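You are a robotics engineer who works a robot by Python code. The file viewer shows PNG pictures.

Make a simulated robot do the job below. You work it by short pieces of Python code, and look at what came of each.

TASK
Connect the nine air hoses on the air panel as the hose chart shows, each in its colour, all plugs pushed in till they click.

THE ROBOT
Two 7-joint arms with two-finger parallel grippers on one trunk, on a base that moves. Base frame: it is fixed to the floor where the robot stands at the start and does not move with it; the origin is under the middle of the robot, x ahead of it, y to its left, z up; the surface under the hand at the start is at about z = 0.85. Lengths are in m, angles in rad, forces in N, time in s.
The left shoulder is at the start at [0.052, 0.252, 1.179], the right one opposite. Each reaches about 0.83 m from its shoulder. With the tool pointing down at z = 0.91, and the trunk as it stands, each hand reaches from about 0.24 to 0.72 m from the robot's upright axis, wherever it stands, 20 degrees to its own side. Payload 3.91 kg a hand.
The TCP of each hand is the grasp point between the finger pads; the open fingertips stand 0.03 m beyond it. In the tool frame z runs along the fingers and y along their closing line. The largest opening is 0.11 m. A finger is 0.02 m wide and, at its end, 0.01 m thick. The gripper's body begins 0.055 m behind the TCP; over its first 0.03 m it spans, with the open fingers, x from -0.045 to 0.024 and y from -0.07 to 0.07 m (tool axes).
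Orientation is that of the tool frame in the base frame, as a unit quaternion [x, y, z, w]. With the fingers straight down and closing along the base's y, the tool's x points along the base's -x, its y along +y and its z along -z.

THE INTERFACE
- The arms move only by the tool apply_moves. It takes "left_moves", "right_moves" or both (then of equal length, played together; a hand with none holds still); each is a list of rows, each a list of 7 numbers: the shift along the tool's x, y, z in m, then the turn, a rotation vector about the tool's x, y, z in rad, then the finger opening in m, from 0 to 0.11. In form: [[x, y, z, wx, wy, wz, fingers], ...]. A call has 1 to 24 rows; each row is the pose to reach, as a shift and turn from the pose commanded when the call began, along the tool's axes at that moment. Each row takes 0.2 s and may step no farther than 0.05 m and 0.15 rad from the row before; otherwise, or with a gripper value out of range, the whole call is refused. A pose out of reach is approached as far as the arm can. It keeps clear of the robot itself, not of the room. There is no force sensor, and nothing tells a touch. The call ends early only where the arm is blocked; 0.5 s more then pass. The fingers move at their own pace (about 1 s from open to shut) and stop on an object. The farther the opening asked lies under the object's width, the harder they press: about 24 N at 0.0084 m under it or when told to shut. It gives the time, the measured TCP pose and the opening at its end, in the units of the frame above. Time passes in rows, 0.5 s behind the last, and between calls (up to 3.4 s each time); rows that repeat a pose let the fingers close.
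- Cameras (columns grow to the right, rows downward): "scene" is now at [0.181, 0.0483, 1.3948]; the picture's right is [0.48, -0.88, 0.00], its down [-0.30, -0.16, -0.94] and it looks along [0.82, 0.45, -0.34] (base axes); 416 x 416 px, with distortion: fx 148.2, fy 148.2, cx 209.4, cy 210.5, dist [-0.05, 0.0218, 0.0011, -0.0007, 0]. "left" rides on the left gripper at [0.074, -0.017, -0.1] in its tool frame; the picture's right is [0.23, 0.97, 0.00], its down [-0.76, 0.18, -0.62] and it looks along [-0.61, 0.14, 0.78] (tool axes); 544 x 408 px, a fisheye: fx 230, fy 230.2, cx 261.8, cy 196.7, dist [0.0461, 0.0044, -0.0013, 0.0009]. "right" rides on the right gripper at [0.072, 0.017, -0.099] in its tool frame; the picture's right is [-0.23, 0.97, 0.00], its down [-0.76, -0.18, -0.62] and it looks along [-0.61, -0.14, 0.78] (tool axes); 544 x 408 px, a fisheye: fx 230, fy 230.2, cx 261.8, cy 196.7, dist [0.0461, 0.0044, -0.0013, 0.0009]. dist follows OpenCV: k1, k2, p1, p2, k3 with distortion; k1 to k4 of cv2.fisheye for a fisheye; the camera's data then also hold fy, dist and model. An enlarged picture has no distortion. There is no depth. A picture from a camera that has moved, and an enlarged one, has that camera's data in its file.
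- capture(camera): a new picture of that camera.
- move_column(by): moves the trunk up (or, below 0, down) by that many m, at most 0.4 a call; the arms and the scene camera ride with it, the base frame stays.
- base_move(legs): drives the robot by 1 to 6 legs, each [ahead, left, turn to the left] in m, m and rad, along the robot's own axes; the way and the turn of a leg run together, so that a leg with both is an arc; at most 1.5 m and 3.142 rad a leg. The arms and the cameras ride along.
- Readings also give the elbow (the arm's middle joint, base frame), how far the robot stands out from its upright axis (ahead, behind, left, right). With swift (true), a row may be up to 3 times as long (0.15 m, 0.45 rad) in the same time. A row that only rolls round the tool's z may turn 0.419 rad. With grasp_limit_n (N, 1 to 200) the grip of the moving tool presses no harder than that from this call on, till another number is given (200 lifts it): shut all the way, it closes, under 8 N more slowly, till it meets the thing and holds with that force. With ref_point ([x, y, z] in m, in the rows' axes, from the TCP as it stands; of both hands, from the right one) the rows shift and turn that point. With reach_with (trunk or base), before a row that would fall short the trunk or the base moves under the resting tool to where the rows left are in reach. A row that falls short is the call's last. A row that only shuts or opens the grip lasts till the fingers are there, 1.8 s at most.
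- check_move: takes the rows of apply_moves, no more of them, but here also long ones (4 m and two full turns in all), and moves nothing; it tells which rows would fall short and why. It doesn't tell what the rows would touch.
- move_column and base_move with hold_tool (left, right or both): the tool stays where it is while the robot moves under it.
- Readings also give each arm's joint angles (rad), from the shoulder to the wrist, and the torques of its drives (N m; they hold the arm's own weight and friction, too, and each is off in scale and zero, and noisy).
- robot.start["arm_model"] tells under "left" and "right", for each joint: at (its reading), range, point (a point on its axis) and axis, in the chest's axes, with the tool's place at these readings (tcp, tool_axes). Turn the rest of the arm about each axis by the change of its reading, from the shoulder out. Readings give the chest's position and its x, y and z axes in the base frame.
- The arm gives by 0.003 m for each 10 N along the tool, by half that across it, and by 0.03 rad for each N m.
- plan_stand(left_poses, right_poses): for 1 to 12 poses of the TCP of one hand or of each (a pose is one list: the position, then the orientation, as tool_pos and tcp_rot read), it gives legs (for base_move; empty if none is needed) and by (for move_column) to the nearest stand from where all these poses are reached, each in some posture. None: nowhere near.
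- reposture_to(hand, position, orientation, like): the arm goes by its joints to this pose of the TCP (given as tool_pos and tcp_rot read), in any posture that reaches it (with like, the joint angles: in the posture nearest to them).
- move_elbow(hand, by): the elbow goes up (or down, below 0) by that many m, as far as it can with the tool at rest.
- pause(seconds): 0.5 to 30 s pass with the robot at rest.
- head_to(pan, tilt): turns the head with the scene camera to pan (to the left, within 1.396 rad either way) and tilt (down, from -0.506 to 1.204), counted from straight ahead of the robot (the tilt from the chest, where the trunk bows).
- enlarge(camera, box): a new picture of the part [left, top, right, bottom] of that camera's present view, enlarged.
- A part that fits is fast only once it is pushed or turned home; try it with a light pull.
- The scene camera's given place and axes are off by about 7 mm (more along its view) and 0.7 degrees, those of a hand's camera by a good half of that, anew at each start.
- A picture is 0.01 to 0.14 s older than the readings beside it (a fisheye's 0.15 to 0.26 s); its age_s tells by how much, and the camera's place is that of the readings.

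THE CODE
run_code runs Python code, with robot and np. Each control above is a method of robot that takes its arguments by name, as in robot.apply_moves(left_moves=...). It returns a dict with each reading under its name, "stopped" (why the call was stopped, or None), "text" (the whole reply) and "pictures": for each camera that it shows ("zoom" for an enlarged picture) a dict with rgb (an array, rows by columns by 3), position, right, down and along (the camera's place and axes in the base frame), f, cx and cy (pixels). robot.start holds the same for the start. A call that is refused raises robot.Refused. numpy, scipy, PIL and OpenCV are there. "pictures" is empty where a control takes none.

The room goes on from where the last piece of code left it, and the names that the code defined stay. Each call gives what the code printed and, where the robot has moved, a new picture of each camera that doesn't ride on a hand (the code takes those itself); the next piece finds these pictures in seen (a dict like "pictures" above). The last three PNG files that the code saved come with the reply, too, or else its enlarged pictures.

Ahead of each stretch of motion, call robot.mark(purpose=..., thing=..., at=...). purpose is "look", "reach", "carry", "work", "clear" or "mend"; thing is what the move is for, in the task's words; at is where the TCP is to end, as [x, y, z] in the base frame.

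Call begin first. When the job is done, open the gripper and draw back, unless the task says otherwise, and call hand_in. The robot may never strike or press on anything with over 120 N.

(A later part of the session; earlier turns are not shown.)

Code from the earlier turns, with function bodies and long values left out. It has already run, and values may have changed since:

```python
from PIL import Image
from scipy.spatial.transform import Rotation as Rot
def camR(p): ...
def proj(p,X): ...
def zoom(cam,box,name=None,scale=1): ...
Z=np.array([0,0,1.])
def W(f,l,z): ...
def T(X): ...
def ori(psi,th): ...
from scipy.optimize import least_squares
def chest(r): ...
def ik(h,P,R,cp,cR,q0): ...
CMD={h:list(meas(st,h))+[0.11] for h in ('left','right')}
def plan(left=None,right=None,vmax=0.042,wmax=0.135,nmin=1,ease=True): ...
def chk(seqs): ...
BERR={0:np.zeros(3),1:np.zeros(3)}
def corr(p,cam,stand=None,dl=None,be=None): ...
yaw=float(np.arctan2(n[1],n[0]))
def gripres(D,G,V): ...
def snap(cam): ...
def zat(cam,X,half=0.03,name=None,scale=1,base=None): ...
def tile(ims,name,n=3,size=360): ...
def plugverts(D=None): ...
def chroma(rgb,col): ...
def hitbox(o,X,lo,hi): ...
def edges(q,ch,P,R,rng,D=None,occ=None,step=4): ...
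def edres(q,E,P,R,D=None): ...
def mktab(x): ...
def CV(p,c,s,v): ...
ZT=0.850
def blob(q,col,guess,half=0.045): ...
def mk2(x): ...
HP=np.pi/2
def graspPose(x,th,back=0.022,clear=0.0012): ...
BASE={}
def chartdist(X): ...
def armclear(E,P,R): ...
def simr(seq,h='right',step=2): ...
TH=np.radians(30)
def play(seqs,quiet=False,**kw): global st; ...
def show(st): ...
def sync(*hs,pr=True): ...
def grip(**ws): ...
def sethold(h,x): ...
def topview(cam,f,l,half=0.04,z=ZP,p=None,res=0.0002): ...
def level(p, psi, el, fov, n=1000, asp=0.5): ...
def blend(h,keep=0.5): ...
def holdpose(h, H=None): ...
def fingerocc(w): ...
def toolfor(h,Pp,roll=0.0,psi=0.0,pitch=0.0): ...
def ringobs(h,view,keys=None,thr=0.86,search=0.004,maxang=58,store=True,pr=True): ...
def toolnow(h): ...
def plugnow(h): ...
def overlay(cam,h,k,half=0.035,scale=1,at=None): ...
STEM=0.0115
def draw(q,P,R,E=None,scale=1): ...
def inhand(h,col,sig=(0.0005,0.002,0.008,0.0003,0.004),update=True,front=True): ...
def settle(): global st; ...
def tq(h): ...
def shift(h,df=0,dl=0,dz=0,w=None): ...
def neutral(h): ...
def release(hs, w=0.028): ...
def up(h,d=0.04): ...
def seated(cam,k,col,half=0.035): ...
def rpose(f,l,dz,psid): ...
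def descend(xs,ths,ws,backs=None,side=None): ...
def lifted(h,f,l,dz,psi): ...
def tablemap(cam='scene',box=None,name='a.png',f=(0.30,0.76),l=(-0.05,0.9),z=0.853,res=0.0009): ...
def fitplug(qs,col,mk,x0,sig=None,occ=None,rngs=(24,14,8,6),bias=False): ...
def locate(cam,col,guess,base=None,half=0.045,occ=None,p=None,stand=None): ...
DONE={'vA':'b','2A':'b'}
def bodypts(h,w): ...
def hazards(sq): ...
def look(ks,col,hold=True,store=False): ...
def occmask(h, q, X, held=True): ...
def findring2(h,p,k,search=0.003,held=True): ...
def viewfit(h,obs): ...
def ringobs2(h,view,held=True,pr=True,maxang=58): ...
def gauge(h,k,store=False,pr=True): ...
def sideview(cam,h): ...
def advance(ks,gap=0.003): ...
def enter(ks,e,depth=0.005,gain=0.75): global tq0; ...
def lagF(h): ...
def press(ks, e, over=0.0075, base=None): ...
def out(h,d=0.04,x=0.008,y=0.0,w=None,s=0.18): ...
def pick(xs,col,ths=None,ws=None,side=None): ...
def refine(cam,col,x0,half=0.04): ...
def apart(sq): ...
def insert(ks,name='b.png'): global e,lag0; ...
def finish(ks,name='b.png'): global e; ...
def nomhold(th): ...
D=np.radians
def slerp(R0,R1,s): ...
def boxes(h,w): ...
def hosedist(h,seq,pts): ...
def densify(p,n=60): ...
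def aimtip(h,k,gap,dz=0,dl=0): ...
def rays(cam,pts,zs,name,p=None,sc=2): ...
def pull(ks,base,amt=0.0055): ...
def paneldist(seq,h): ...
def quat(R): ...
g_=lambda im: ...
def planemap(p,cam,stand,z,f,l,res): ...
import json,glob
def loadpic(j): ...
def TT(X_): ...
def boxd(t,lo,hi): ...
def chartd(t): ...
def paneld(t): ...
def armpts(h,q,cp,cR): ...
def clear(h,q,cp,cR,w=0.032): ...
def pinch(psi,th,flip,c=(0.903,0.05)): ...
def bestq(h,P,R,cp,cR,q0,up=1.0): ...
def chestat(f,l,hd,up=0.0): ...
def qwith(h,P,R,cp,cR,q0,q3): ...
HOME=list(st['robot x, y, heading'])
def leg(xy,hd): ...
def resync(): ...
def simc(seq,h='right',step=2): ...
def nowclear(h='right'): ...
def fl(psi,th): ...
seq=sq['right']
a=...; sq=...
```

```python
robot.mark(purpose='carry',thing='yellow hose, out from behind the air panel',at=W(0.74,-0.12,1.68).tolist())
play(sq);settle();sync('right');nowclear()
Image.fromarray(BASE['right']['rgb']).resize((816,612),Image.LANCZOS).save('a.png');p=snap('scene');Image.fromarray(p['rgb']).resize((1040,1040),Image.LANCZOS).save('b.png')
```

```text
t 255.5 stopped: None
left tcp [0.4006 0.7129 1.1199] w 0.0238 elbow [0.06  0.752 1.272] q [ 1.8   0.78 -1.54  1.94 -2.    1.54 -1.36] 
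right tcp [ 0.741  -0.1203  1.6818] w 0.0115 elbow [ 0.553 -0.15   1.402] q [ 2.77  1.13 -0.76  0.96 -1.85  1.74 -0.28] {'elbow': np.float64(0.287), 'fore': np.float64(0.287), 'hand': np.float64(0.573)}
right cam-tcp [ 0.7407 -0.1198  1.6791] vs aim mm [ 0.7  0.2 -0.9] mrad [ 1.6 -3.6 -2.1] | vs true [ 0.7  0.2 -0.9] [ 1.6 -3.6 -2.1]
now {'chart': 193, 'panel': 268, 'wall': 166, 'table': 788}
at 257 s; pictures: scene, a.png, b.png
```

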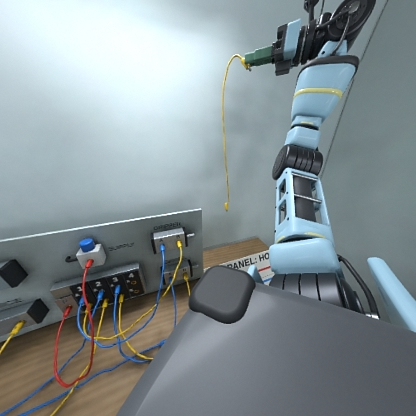

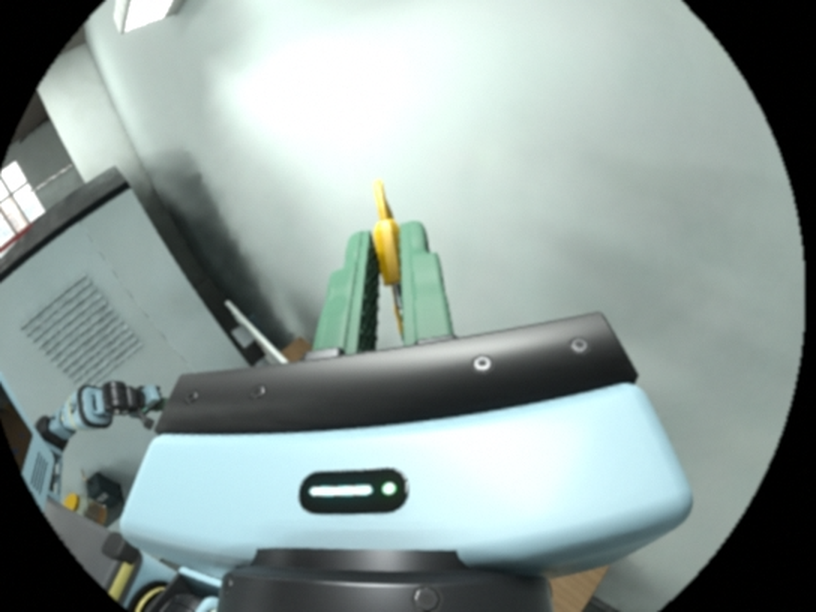

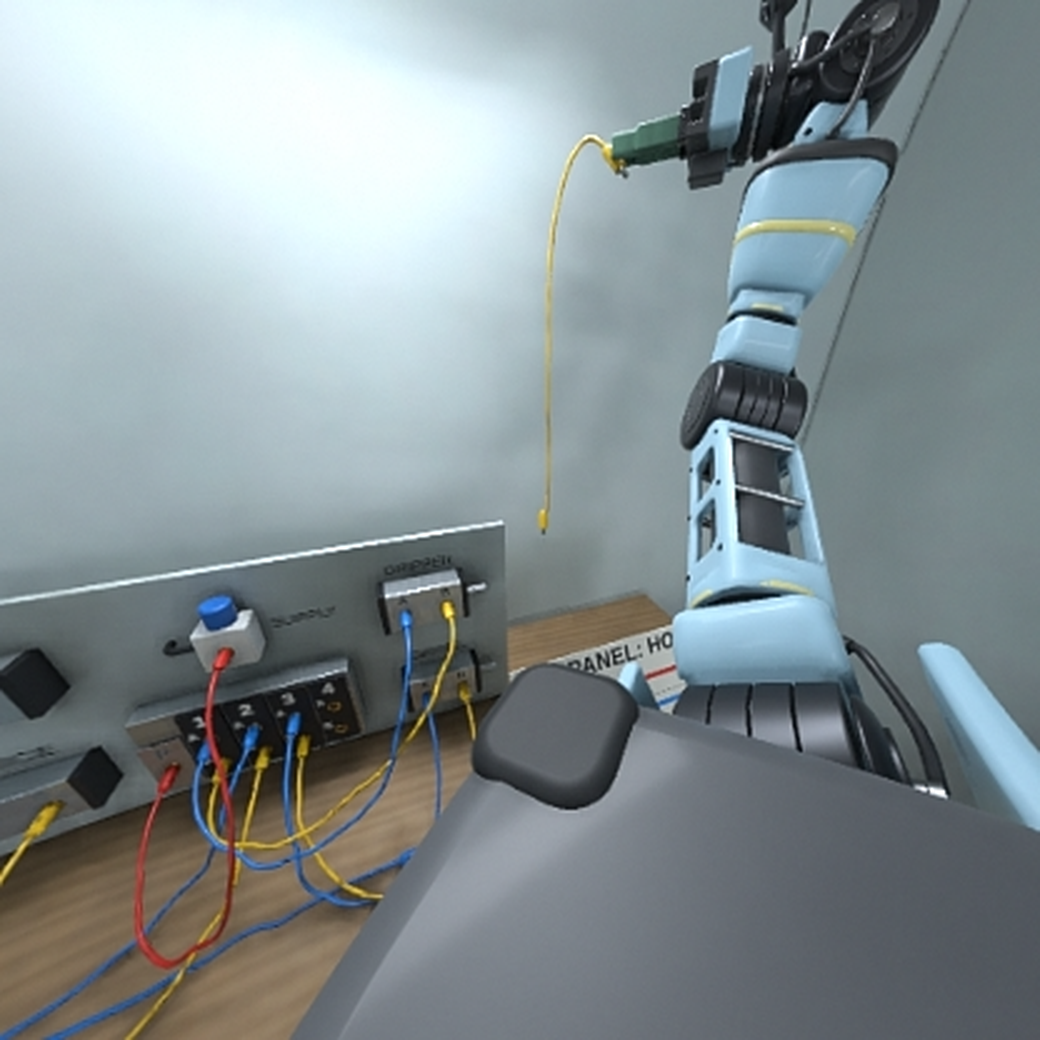

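```python
def ray(p,cam,uv):
    q=corr(p,cam);r=least_squares(lambda v:proj(q,q['position']+camR(q)@np.array([v[0],v[1],1.0]))-np.array(uv),[(uv[0]-q['cx'])/q['f'],(uv[1]-q['cy'])/q['f']]).x
    d=camR(q)@np.array([r[0],r[1],1.0]);return q['position'],d/np.linalg.norm(d)
o,d=ray(p,'scene',(543/2.5,535/2.5));P,R=CMD['right'][:2];n=R[:,1];Xb=o+d*((P-o)@n)/(d@n);print('bottom',T(Xb),'offset',T(Xb-P))
if Xb[2]>1.145:
    robot.mark(purpose='carry',thing='yellow hose to the front of the table',at=W(0.33,-0.15,1.68).tolist())
    lg=leg(HOME[:2],HOME[2]);print(lg)
    st=robot.base_move(legs=[lg]);show(st);b=st['robot x, y, heading'];print(b,HOME)
    st=robot.head_to(pan=0.0,tilt=0.45);resync()
    p=snap('scene');Image.fromarray(p['rgb']).resize((1040,1040),Image.LANCZOS).save('b.png')
```

```text
bottom [ 0.8184 -0.0434  1.1509] offset [ 0.0778  0.0764 -0.5282]
[-0.008235951280095157, 0.23395693711986784, -0.7120000000000001]
t 259.9 stopped: None
left tcp [0.579  0.6399 1.1188] w 0.0238 elbow [0.35  0.893 1.266] q [ 1.8   0.78 -1.54  1.94 -2.    1.54 -1.36] 
right tcp [ 0.2876 -0.2106  1.6804] w 0.0115 elbow [ 0.126 -0.109  1.4  ] q [ 2.77  1.13 -0.76  0.96 -1.85  1.74 -0.28] {'elbow': np.float64(0.523), 'fore': np.float64(0.523), 'hand': np.float64(0.657)}
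[0.0128, 0.4405, 0.089] [0.0168, 0.438, 0.099]
left cam-tcp [0.5792 0.6389 1.1199] vs aim mm [178.1 -72.5   0.3] mrad [   1.2    0.  -719.6] | vs true [178.1 -72.5   0.3] [   1.2    0.  -719.6]
right cam-tcp [ 0.287  -0.2093  1.6795] vs aim mm [-453.7  -89.5    0.3] mrad [   3.1    0.3 -718.3] | vs true [-453.   -89.3   -0.5] [   3.3   -3.7 -720.4]
at 263 s; pictures: scene, b.png
```

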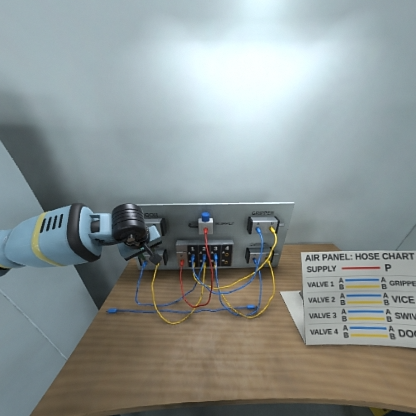

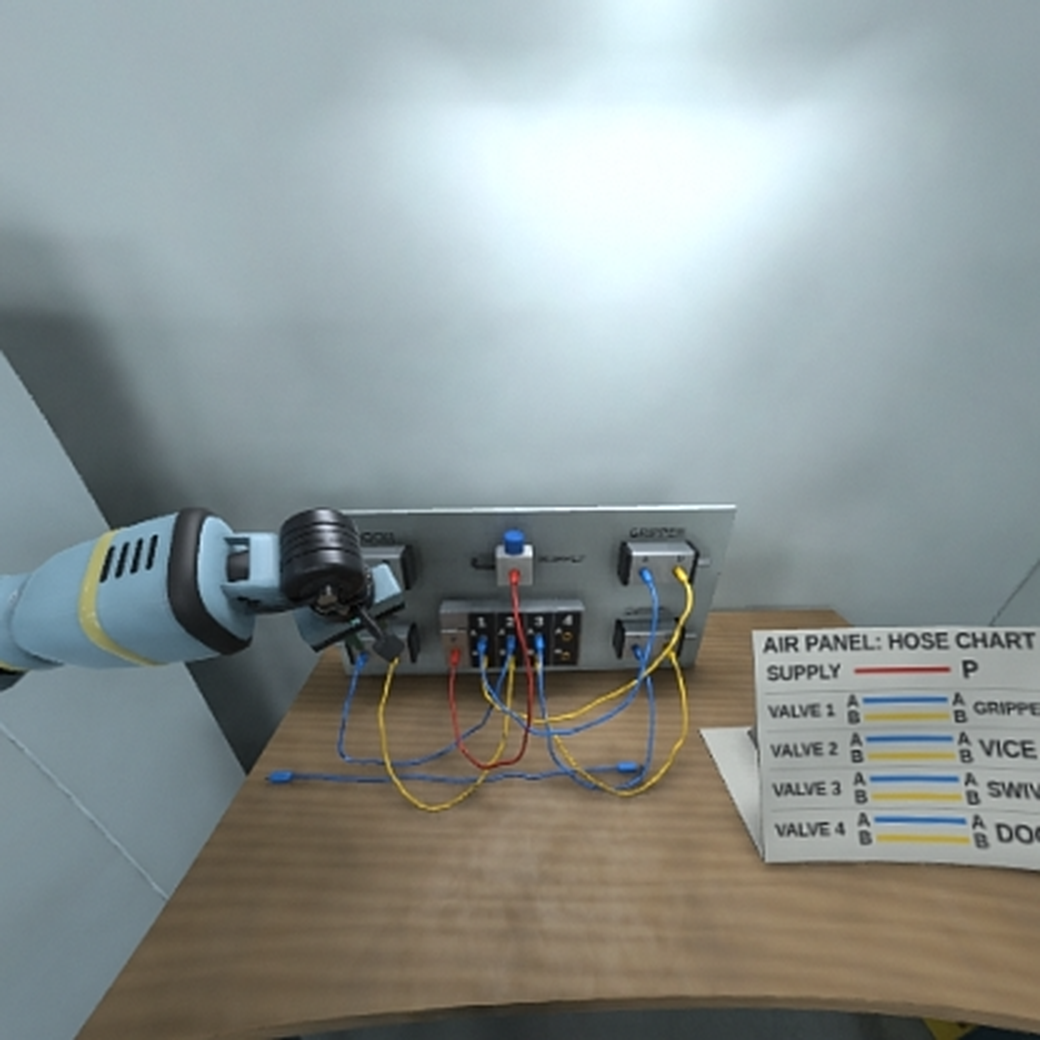

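```python
STAND=3;BERR[3]=np.zeros(3)
cp,cR=chest(st);hose=np.array([W(0.40,0.68,z) for z in np.linspace(0.87,1.45,20)])
for pos,psi in (((0.56,0.82,1.06),50),((0.56,0.82,1.06),90),((0.60,0.80,1.10),20),((0.55,0.84,1.02),80),((0.60,0.78,1.10),45)):
    R=ori(yaw+D(psi),TH);q,e_=ik('left',W(*pos),R,cp,cR,np.array(st['left_joint angles']));X_,r,P,R=armpts('left',q,cp,cR);B_=P+bodypts('left',0.024)@R.T
    print(pos,psi,q.round(2),round(e_,4),T(X_[6]).round(3),'arm',round((np.linalg.norm(X_[:,None]-hose[None],axis=2).min(1)-r).min(),3),'hand',round(np.linalg.norm(B_[:,None]-hose[None],axis=2).min(),3),'maxF',TT(B_)[:,0].max().round(3))
Ps,Rs=W(0.39,0.575,1.43),fl(84,72)
a={'right':[(W(0.33,0.10,1.64),fl(35,85),0,0.42),(W(0.37,0.40,1.52),fl(70,77),0,0.76),(Ps,Rs,0,1)]}
sq=plan(**a,vmax=0.045);chk(sq);simc(sq['right'],step=3)
```

```text
(0.56, 0.82, 1.06) 50 [ 1.74  1.07 -1.65  1.91 -2.11  1.59 -1.39] 0.0 [0.278 0.961 1.249] arm 0.065 hand 0.069 maxF 0.603
(0.56, 0.82, 1.06) 90 [ 1.72  0.89 -1.63  1.65 -1.96  1.87 -0.82] 0.0 [0.323 0.922 1.246] arm 0.079 hand 0.123 maxF 0.617
(0.6, 0.8, 1.1) 20 [ 1.79  1.09 -1.6   1.85 -2.02  1.37 -1.96] 0.0 [0.273 0.964 1.26 ] arm 0.086 hand 0.081 maxF 0.63
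(0.55, 0.84, 1.02) 80 [ 1.66  0.98 -1.67  1.74 -2.07  1.73 -0.95] 0.0 [0.3   0.943 1.232] arm 0.083 hand 0.128 maxF 0.606
(0.6, 0.78, 1.1) 45 [ 1.8   0.93 -1.62  1.78 -2.05  1.61 -1.49] 0.0 [0.314 0.931 1.265] arm 0.061 hand 0.097 maxF 0.639
28 rows: every row is in reach
0 [ 0.289 -0.195  1.679] [ 2.74  1.14 -0.75  1.01 -1.81  1.75 -0.23] 0.0 [ 0.128 -0.111  1.396] {'chart': 428, 'panel': 578, 'wall': 619, 'table': 786}
3 [ 0.297 -0.141  1.677] [ 2.64  1.16 -0.72  1.17 -1.67  1.75 -0.09] 0.0 [ 0.137 -0.115  1.384] {'chart': 422, 'panel': 572, 'wall': 610, 'table': 784}
6 [ 0.307 -0.067  1.668] [ 2.53  1.18 -0.68  1.37 -1.51  1.69  0.08] 0.0 [ 0.147 -0.118  1.372] {'chart': 410, 'panel': 565, 'wall': 598, 'table': 777}
9 [0.32  0.024 1.654] [ 2.42  1.16 -0.66  1.59 -1.37  1.57  0.26] 0.0 [ 0.162 -0.116  1.364] {'chart': 393, 'panel': 550, 'wall': 585, 'table': 763}
12 [0.334 0.129 1.633] [ 2.33  1.09 -0.66  1.77 -1.29  1.42  0.4 ] 0.0 [ 0.191 -0.105  1.367] {'chart': 374, 'panel': 521, 'wall': 571, 'table': 745}
15 [0.351 0.25  1.589] [ 2.21  0.94 -0.7   1.94 -1.27  1.22  0.49] 0.0 [ 0.241 -0.078  1.368] {'chart': 342, 'panel': 470, 'wall': 556, 'table': 704}
18 [0.366 0.365 1.536] [ 2.1   0.73 -0.79  2.02 -1.35  1.04  0.5 ] 0.0 [ 0.301 -0.028  1.364] {'chart': 294, 'panel': 402, 'wall': 542, 'table': 655}
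21 [0.377 0.457 1.493] [ 2.04  0.52 -0.9   1.99 -1.44  0.93  0.47] 0.0 [0.346 0.031 1.359] {'chart': 259, 'panel': 349, 'wall': 521, 'table': 615}
24 [0.385 0.526 1.457] [ 2.    0.35 -0.99  1.92 -1.51  0.86  0.41] 0.0 [0.373 0.084 1.35 ] {'chart': 235, 'panel': 317, 'wall': 499, 'table': 581}
27 [0.39  0.575 1.43 ] [ 1.96  0.23 -1.05  1.83 -1.52  0.83  0.33] 0.0 [0.387 0.126 1.339] {'chart': 218, 'panel': 300, 'wall': 485, 'table': 556}
at 266 s; pictures: scene
```

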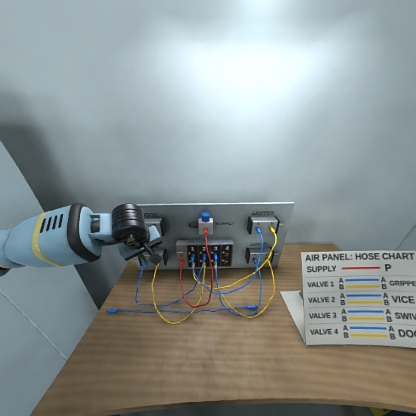

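```python
a['left']=[(W(0.56,0.81,1.055),ori(yaw+D(80),TH),0.024,0.7),(W(0.555,0.82,1.045),ori(yaw+D(85),TH),0.024,1)]
sq=plan(**a,vmax=0.042);r=chk(sq);hazards(sq)
if 'every row' in r['text']:
    robot.mark(purpose='carry',thing='yellow hose to the front of the table',at=Ps.tolist())
    play(sq);settle();sync()
    p=snap('scene');Image.fromarray(p['rgb']).resize((1040,1040),Image.LANCZOS).save('a.png')
    Image.fromarray(BASE['right']['rgb']).resize((816,612),Image.LANCZOS).save('b.png')
```

```text
30 rows: every row is in reach
left maxF 0.616@19 minz 1.014@29 plug 0.126@11 vA chart 0.457@0 rows 30
right maxF 0.442@29 minz 1.406@29 plug 0.381@29 sup chart 0.471@20 rows 30
t 273.1 stopped: None
left tcp [0.5554 0.8221 1.0441] w 0.0238 elbow [0.313 0.933 1.236] q [ 1.67  0.92 -1.61  1.71 -2.02  1.83 -0.88] 
right tcp [0.3907 0.5748 1.4301] w 0.0121 elbow [0.39  0.128 1.336] q [ 1.94  0.22 -1.03  1.84 -1.54  0.84  0.33] {'elbow': np.float64(0.281), 'fore': np.float64(0.281), 'hand': np.float64(0.508)}
left cam-tcp [0.5547 0.8205 1.0446] vs aim mm [-0.3  0.5 -0.4] mrad [ 0.1  2.7 -2.5] | vs true [-0.3  0.5 -0.4] [ 0.1  2.7 -2.5]
right cam-tcp [0.3882 0.574  1.4278] vs aim mm [-1.8 -1.  -2.2] mrad [ 2.2 -1.8 -6.4] | vs true [-1.8 -1.  -2.2] [ 2.2 -1.8 -6.4]
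at 274 s; pictures: scene, a.png, b.png
```

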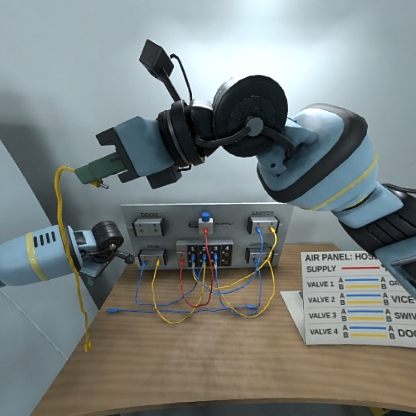

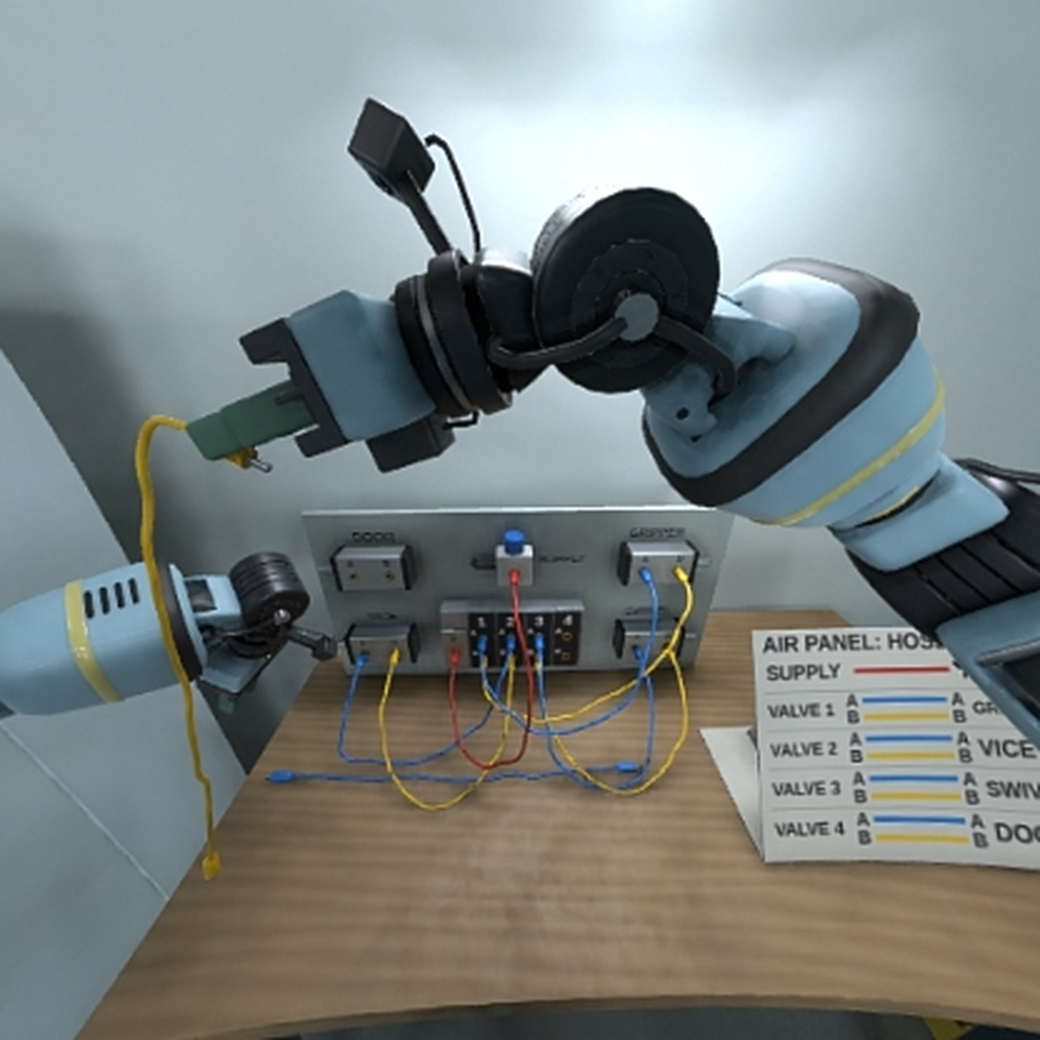

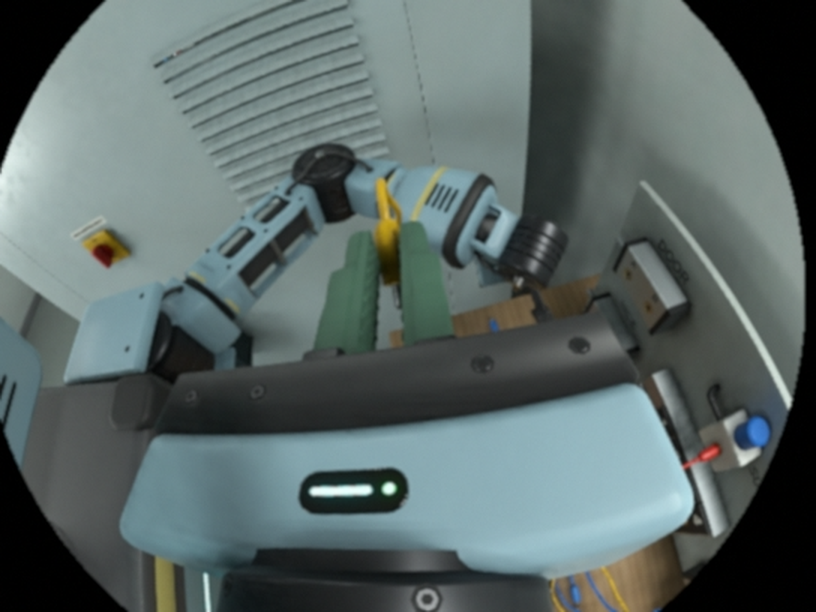

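```python
p=snap('scene');pz=zoom('scene',[60,300,160,400],'a.png');ch=chroma(pz['rgb'],'y');m=ch>0.5*(ch.max()+np.median(ch));ys,xs_=np.nonzero(m);i=ys.argmax();print(xs_[i],ys[i],pz['rgb'].shape)
o,d=ray(pz,'scene',(xs_[ys>ys.max()-4].mean(),ys.max()));P,R=CMD['right'][:2];n=R[:,1];Xb=o+d*((P-o)@n)/(d@n);print('bottom',T(Xb),'offset',T(Xb-P))
for z in (0.87,0.89,0.91): print(z,T(o+d*(z-o[2])/d[2]))
```

```text
241 219 (416, 416, 3)
bottom [0.4038 0.7066 0.8844] offset [ 0.0156  0.1325 -0.5434]
0.87 [0.4093 0.7133 0.87  ]
0.89 [0.4017 0.704  0.89  ]
0.91 [0.394  0.6946 0.91  ]
at 278 s; pictures: a.png
```

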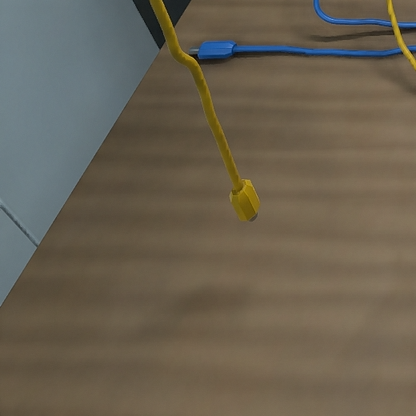

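```python
blend('right',0.3)
Pe,Re=pinch(D(86),D(42),1,c=(0.364,0.105));Pe=Pe+Z*0.001
a={'right':[(W(0.388,0.515,1.378),fl(85,68),0,0.13),(W(0.384,0.394,1.296),fl(86,62),0,0.33),(W(0.376,0.256,1.165),fl(86,54),0,0.57),(W(0.369,0.155,1.02),fl(86,46),0,0.79),(Pe+W(0.001,0.012,0.035),Re,0,0.94),(Pe,Re,0,1)]}
sq=plan(**a,vmax=0.04);r=chk(sq);simc(sq['right'],step=4)
if 'every row' in r['text']:
    robot.mark(purpose='carry',thing='yellow hose, laid on the table for a two-hand grip',at=Pe.tolist())
    play(sq);settle();sync('right');nowclear();tablemap()
    Image.fromarray(BASE['right']['rgb']).resize((816,612),Image.LANCZOS).save('b.png')
```

```text
26 rows: every row is in reach
0 [0.389 0.565 1.42 ] [ 1.92  0.25 -1.03  1.87 -1.53  0.85  0.32] 0.0 [0.388 0.119 1.329] {'chart': 209, 'panel': 293, 'wall': 484, 'table': 547}
4 [0.388 0.507 1.372] [ 1.82  0.42 -1.02  2.04 -1.46  0.89  0.24] 0.0 [0.378 0.062 1.294] {'chart': 190, 'panel': 289, 'wall': 494, 'table': 501}
8 [0.385 0.406 1.305] [ 1.63  0.74 -0.95  2.23 -1.28  0.96  0.01] 0.0 [ 0.327 -0.029  1.242] {'chart': 191, 'panel': 307, 'wall': 501, 'table': 432}
12 [0.378 0.294 1.206] [ 1.33  1.14 -0.88  2.34 -1.1   0.99 -0.42] 0.0 [ 0.217 -0.112  1.206] {'chart': 199, 'panel': 282, 'wall': 507, 'table': 331}
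16 [0.372 0.198 1.088] [ 1.04  1.44 -0.98  2.28 -1.04  0.94 -0.94] 0.0 [ 0.125 -0.143  1.221] {'chart': 116, 'panel': 281, 'wall': 513, 'table': 211}
20 [0.367 0.129 0.975] [ 0.86  1.49 -1.12  2.1  -1.06  0.86 -1.3 ] 0.0 [ 0.105 -0.146  1.219] {'chart': 64, 'panel': 286, 'wall': 518, 'table': 96}
24 [0.363 0.092 0.894] [ 0.75  1.42 -1.19  1.91 -1.05  0.81 -1.52] 0.0 [ 0.112 -0.142  1.195] {'chart': 28, 'panel': 290, 'wall': 521, 'table': 15}
25 [0.363 0.088 0.881] [ 0.74  1.41 -1.2   1.87 -1.04  0.8  -1.56] 0.0 [ 0.114 -0.14   1.189] {'chart': 22, 'panel': 291, 'wall': 522, 'table': 3}
t 286.4 stopped: None
left tcp [0.5553 0.822  1.0442] w 0.0238 elbow [0.317 0.93  1.244] q [ 1.7   0.92 -1.64  1.71 -2.    1.82 -0.87] 
right tcp [0.3663 0.0873 0.884 ] w 0.0121 elbow [ 0.112 -0.14   1.185] q [ 0.67  1.4  -1.12  1.87 -1.05  0.83 -1.55] {'elbow': np.float64(0.426), 'fore': np.float64(0.133), 'hand': np.float64(0.078)}
right cam-tcp [0.3658 0.0853 0.8818] vs aim mm [ 3.  -3.1  0.3] mrad [ 0.7  2.  -0. ] | vs true [ 1.8 -3.  -0.7] [ 1.3  1.4 -1.9]
now {'chart': 20, 'panel': 288, 'wall': 519, 'table': 5}
at 287 s; pictures: scene, a.png, b.png
```

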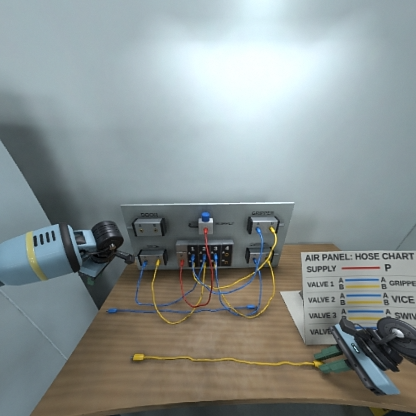

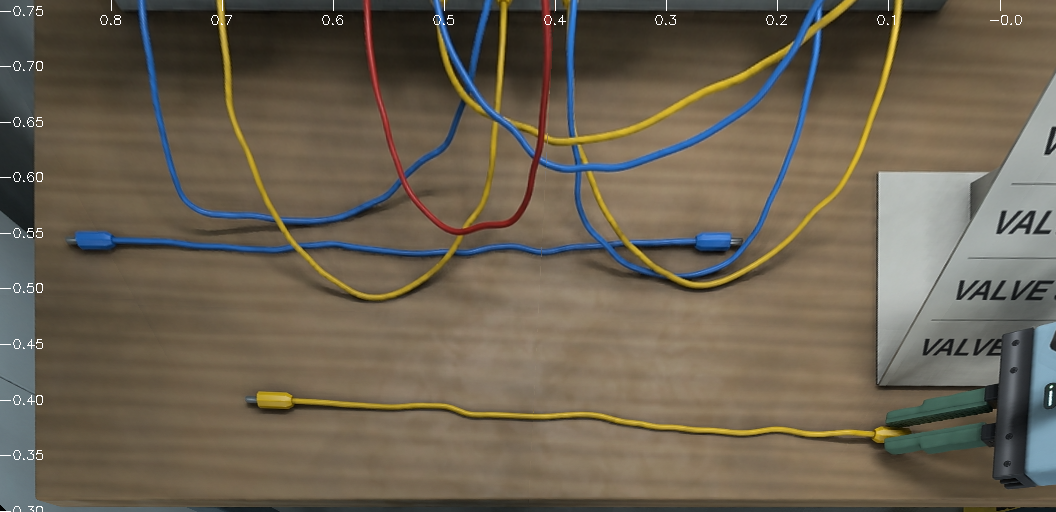

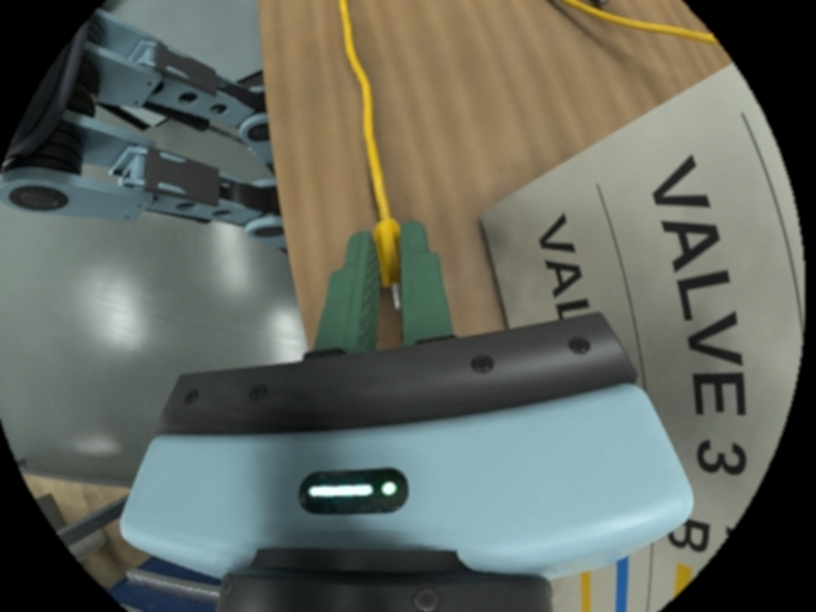

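```python
robot.mark(purpose='clear',thing='yellow hose plug on the table',at=(CMD['right'][0]+Z*0.045).tolist())
blend('right',0.3);grip(right=0.026);settle();sync('right')
xs={};ims=[]
xs['left'],im=refine('scene','y',[0.400,0.668,HP-0.03]);ims.append(im[::-1,::-1])
xs['right'],im=refine('right','y',[0.367,0.085,-HP-0.06]);ims.append(im[::-1,::-1]);tile(ims,'a.png',2,544)
ths={'left':TH,'right':TH};g={h:graspPose(xs[h],ths[h]) for h in xs}
blend('right',0.3)
a={'right':[(CMD['right'][0]+W(0,0.002,0.03),slerp(CMD['right'][1],g['right'][1],0.08),0.026,0.18),(g['right'][0]+Z*0.045,g['right'][1],0.024,1)],
   'left':[(W(0.46,0.70,0.99),slerp(CMD['left'][1],g['left'][1],0.8),0.024,0.6),(g['left'][0]+Z*0.045,g['left'][1],0.024,1)]}
sq=plan(**a);chk(sq);hazards(sq);simc(sq['right']);simr(sq['left'],'left',4)
```

```text
right cam-tcp [0.3658 0.0853 0.8818] vs aim mm [ 1.2 -2.1 -0.5] mrad [ 1.   1.1 -1.3] | vs true [ 1.8 -3.  -0.7] [ 1.4  1.5 -1.8]
scene refined [0.3993 0.6654 1.5313] from [0.4    0.668  1.5408] n 109 med 0.14
right refined [ 0.3671  0.0914 -1.6398] from [ 0.367   0.085  -1.6308] n 128 med 0.67
14 rows: every row is in reach
left maxF 0.604@0 minz 0.896@13 plug 0.145@2 vA chart 0.395@13 rows 14
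right maxF 0.431@13 minz 0.862@0 plug 0.247@13 sB chart 0.026@0 rows 14
0 [0.365 0.088 0.892] [ 0.69  1.42 -1.11  1.9  -1.1   0.83 -1.49] 0.0 [ 0.111 -0.141  1.191] {'chart': 23, 'panel': 289, 'wall': 520, 'table': 12}
2 [0.365 0.089 0.912] [ 0.73  1.45 -1.1   1.98 -1.21  0.86 -1.34] 0.0 [ 0.108 -0.144  1.202] {'chart': 33, 'panel': 288, 'wall': 519, 'table': 31}
4 [0.365 0.092 0.917] [ 0.8   1.42 -1.1   2.09 -1.54  0.98 -1.01] 0.0 [ 0.116 -0.142  1.199] {'chart': 35, 'panel': 286, 'wall': 518, 'table': 36}
6 [0.366 0.097 0.922] [ 0.87  1.34 -1.11  2.19 -1.82  1.23 -0.72] 0.0 [ 0.138 -0.135  1.182] {'chart': 38, 'panel': 285, 'wall': 517, 'table': 41}
8 [0.366 0.104 0.925] [ 0.94  1.2  -1.15  2.24 -2.02  1.53 -0.53] 0.0 [ 0.172 -0.119  1.157] {'chart': 38, 'panel': 282, 'wall': 514, 'table': 44}
10 [0.368 0.111 0.927] [ 1.    1.06 -1.23  2.24 -2.15  1.8  -0.42] 0.0 [ 0.207 -0.096  1.133] {'chart': 38, 'panel': 280, 'wall': 512, 'table': 45}
12 [0.369 0.117 0.927] [ 1.03  0.95 -1.3   2.21 -2.23  1.99 -0.35] 0.0 [ 0.234 -0.073  1.117] {'chart': 38, 'panel': 278, 'wall': 510, 'table': 46}
13 [0.369 0.12  0.927] [ 1.15  0.92 -1.46  2.19 -2.2   2.   -0.28] 0.0 [ 0.254 -0.067  1.13 ] {'chart': 38, 'panel': 277, 'wall': 509, 'table': 46}
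[0.548 0.81  1.042] [ 1.69  0.91 -1.64  1.74 -2.    1.84 -0.83] 0.0 [0.317 0.927 1.239] 
[0.503 0.752 1.02 ] [ 1.63  0.86 -1.64  1.91 -1.96  1.9  -0.58] 0.0 [0.33  0.913 1.225] 
[0.448 0.687 0.98 ] [ 1.53  0.74 -1.67  2.04 -1.95  1.94 -0.28] 0.0 [0.35  0.882 1.194] 
[0.405 0.643 0.935] [ 1.42  0.62 -1.71  2.07 -2.    1.94 -0.08] 0.0 [0.362 0.849 1.158] 
[0.398 0.637 0.927] [ 1.4   0.6  -1.72  2.07 -2.01  1.94 -0.06] 0.0 [0.363 0.843 1.151]
at 288 s; pictures: scene, a.png
```

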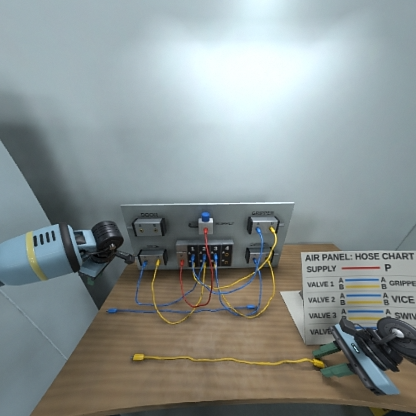

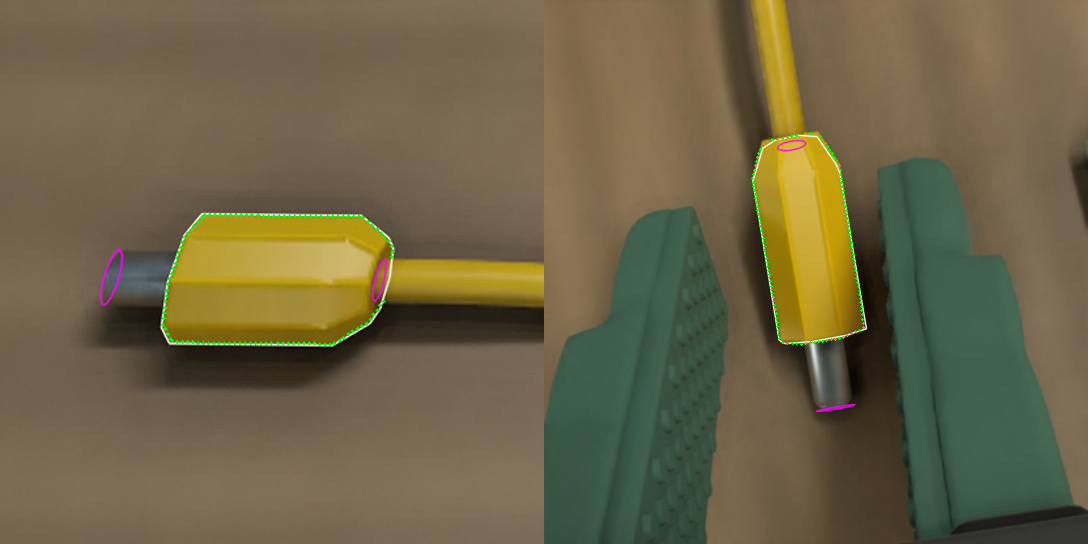

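```python
robot.mark(purpose='reach',thing='both plugs of the last yellow hose',at=(g['left'][0]+Z*0.045).tolist())
play(sq);settle();sync();nowclear()
ims=[];X={}
for h in xs:
    X[h],im=refine(h,'y',xs[h]);ims.append(im)
ims+=[BASE[h]['rgb'][::-1,::-1][:,68:476] for h in xs]
tile(ims,'a.png',2,544)
tile([seated('scene',k,DONE[k]) for k in DONE],'c.png',5,240)
```

```text
t 291.6 stopped: None
left tcp [0.3989 0.6372 0.9273] w 0.0238 elbow [0.382 0.832 1.203] q [ 1.6   0.55 -1.95  2.07 -1.9   1.76  0.01] 
right tcp [0.3691 0.1193 0.9281] w 0.0241 elbow [ 0.254 -0.067  1.135] q [ 1.16  0.92 -1.47  2.19 -2.19  2.   -0.27] {'elbow': np.float64(0.278), 'fore': np.float64(0.181), 'hand': np.float64(0.105)}
left cam-tcp [0.4    0.6349 0.9277] vs aim mm [ 1.8 -2.1  0.6] mrad [ 0.2 -0.3 -3.7] | vs true [ 0.7 -1.3  0.5] [ 0.3  2.4 -6.2]
right cam-tcp [0.3678 0.1166 0.9293] vs aim mm [-1.2 -3.   2.2] mrad [-1.1  0.1 -0. ] | vs true [-0.7 -3.9  2. ] [-0.7  0.5 -0.6]
now {'chart': 39, 'panel': 277, 'wall': 509, 'table': 48}
left refined [0.4003 0.6644 1.5295] from [0.3993 0.6654 1.5313] n 108 med 0.15
right refined [ 0.3652  0.0893 -1.6225] from [ 0.3671  0.0914 -1.6398] n 75 med 0.79
at 292 s; pictures: scene, a.png, c.png
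```

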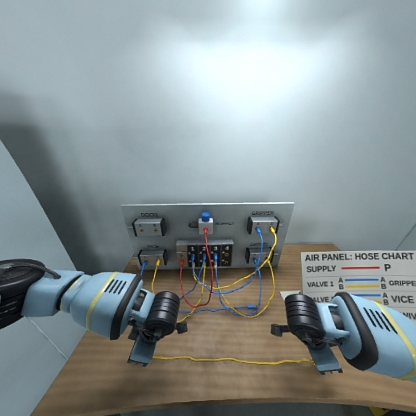

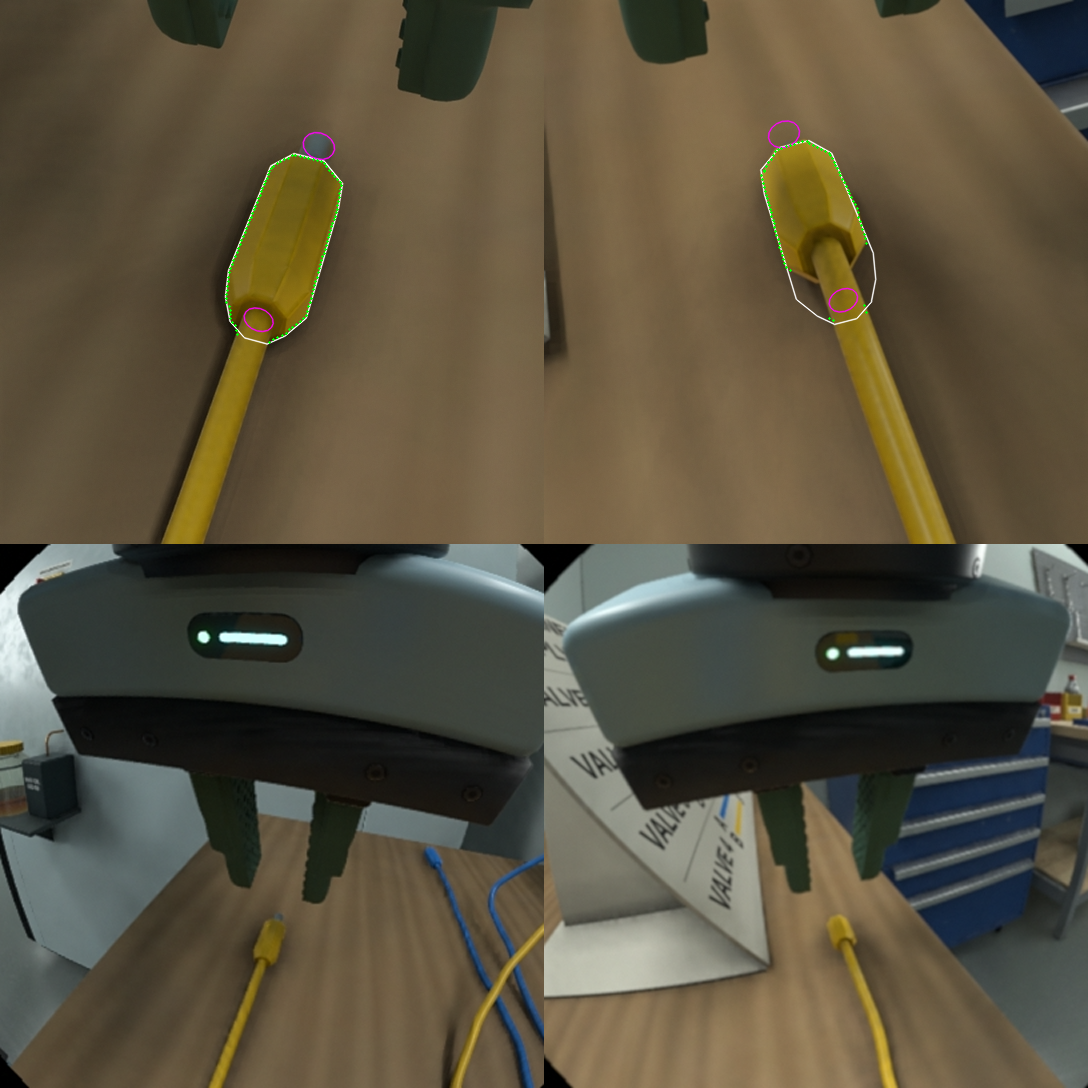

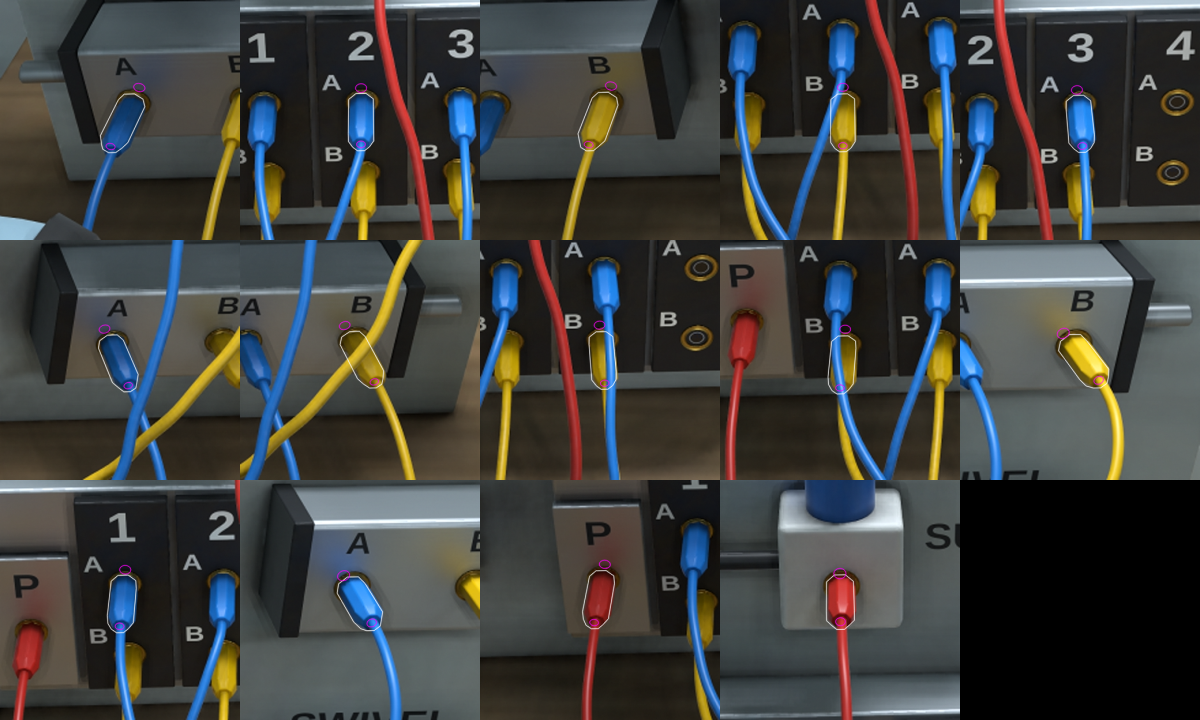

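```python
def mk5(y):
    return W(y[0],y[1],y[3]),Rot.from_euler('ZYX',[yaw+y[2],y[4],y[5] if len(y)>5 else 0]).as_matrix()
c=W(0.366,0.103,0.86);qr=corr(zat('right',c,0.035,base=BASE['right']),'right');ps_=zat('scene',c,0.05);qs=corr(ps_,'scene')
tile([qr['rgb'][::-1,::-1],qs['rgb']],'a.png',2,544)
```

```text
at 292 s; pictures: a.png
```

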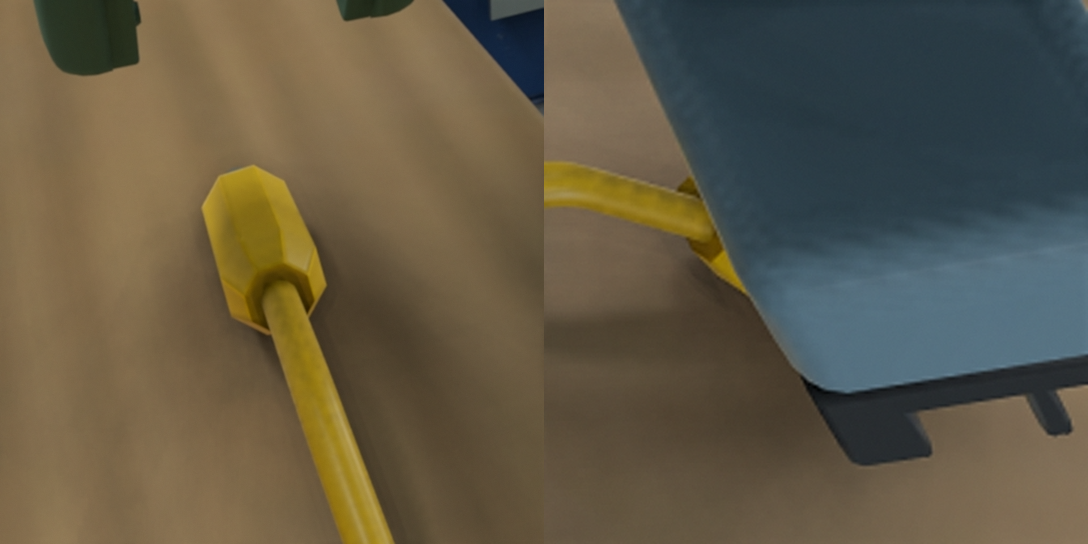

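```python
fz=sorted(glob.glob('pics/*_zoom.json'),key=lambda s:int(s.split('/')[1].split('_')[0]))
prev=None
for j in fz[::-1][:40]:
    d=loadpic(j);t=T(d['position'])
    if abs(t[0]-0.38)<0.03 and t[1]<0.12 and t[2]<1.05: prev=d;print(j,t);break
qp=corr(prev,'right')
def mkc(y):
    al=y[3];z=ZT+max(0.0065*np.cos(al),STEM*np.sin(al)+0.003*np.cos(al));return mk5([y[0],y[1],y[2],z,al,y[4]])
for qs_ in ([qr],[qr,qp]):
    y,sd,Es,m=fitplug(qs_,'y',mkc,[0.3655,0.09,-1.63,0.25,0.0],sig=np.array([0.01,0.01,0.1,0.2,0.1]),rngs=(26,16,10,6,5),bias=True);print(y,sd,m,np.degrees(y[3:]))
    if len(qs_)==1: y1=y
tile([draw(qr,*mkc(y1))[::-1,::-1],draw(qp,*mkc(y1)),draw(qr,*mkc(y),Es[0])[::-1,::-1],draw(qp,*mkc(y),Es[1])],'a.png',2,544)
```

```text
pics/1325_zoom.json [0.3824 0.0724 1.005 ]
[ 0.3653  0.0911 -1.6824  0.3355 -0.1227] [0.     0.0001 0.0023 0.0045 0.0108] 0.22063419103984444 [19.2214 -7.0308]
[ 0.3669  0.0915 -1.6907  0.3534 -0.3363] [0.     0.     0.0024 0.0026 0.0201] 0.24388294146153222 [ 20.2512 -19.2679]
at 292 s; pictures: a.png
```

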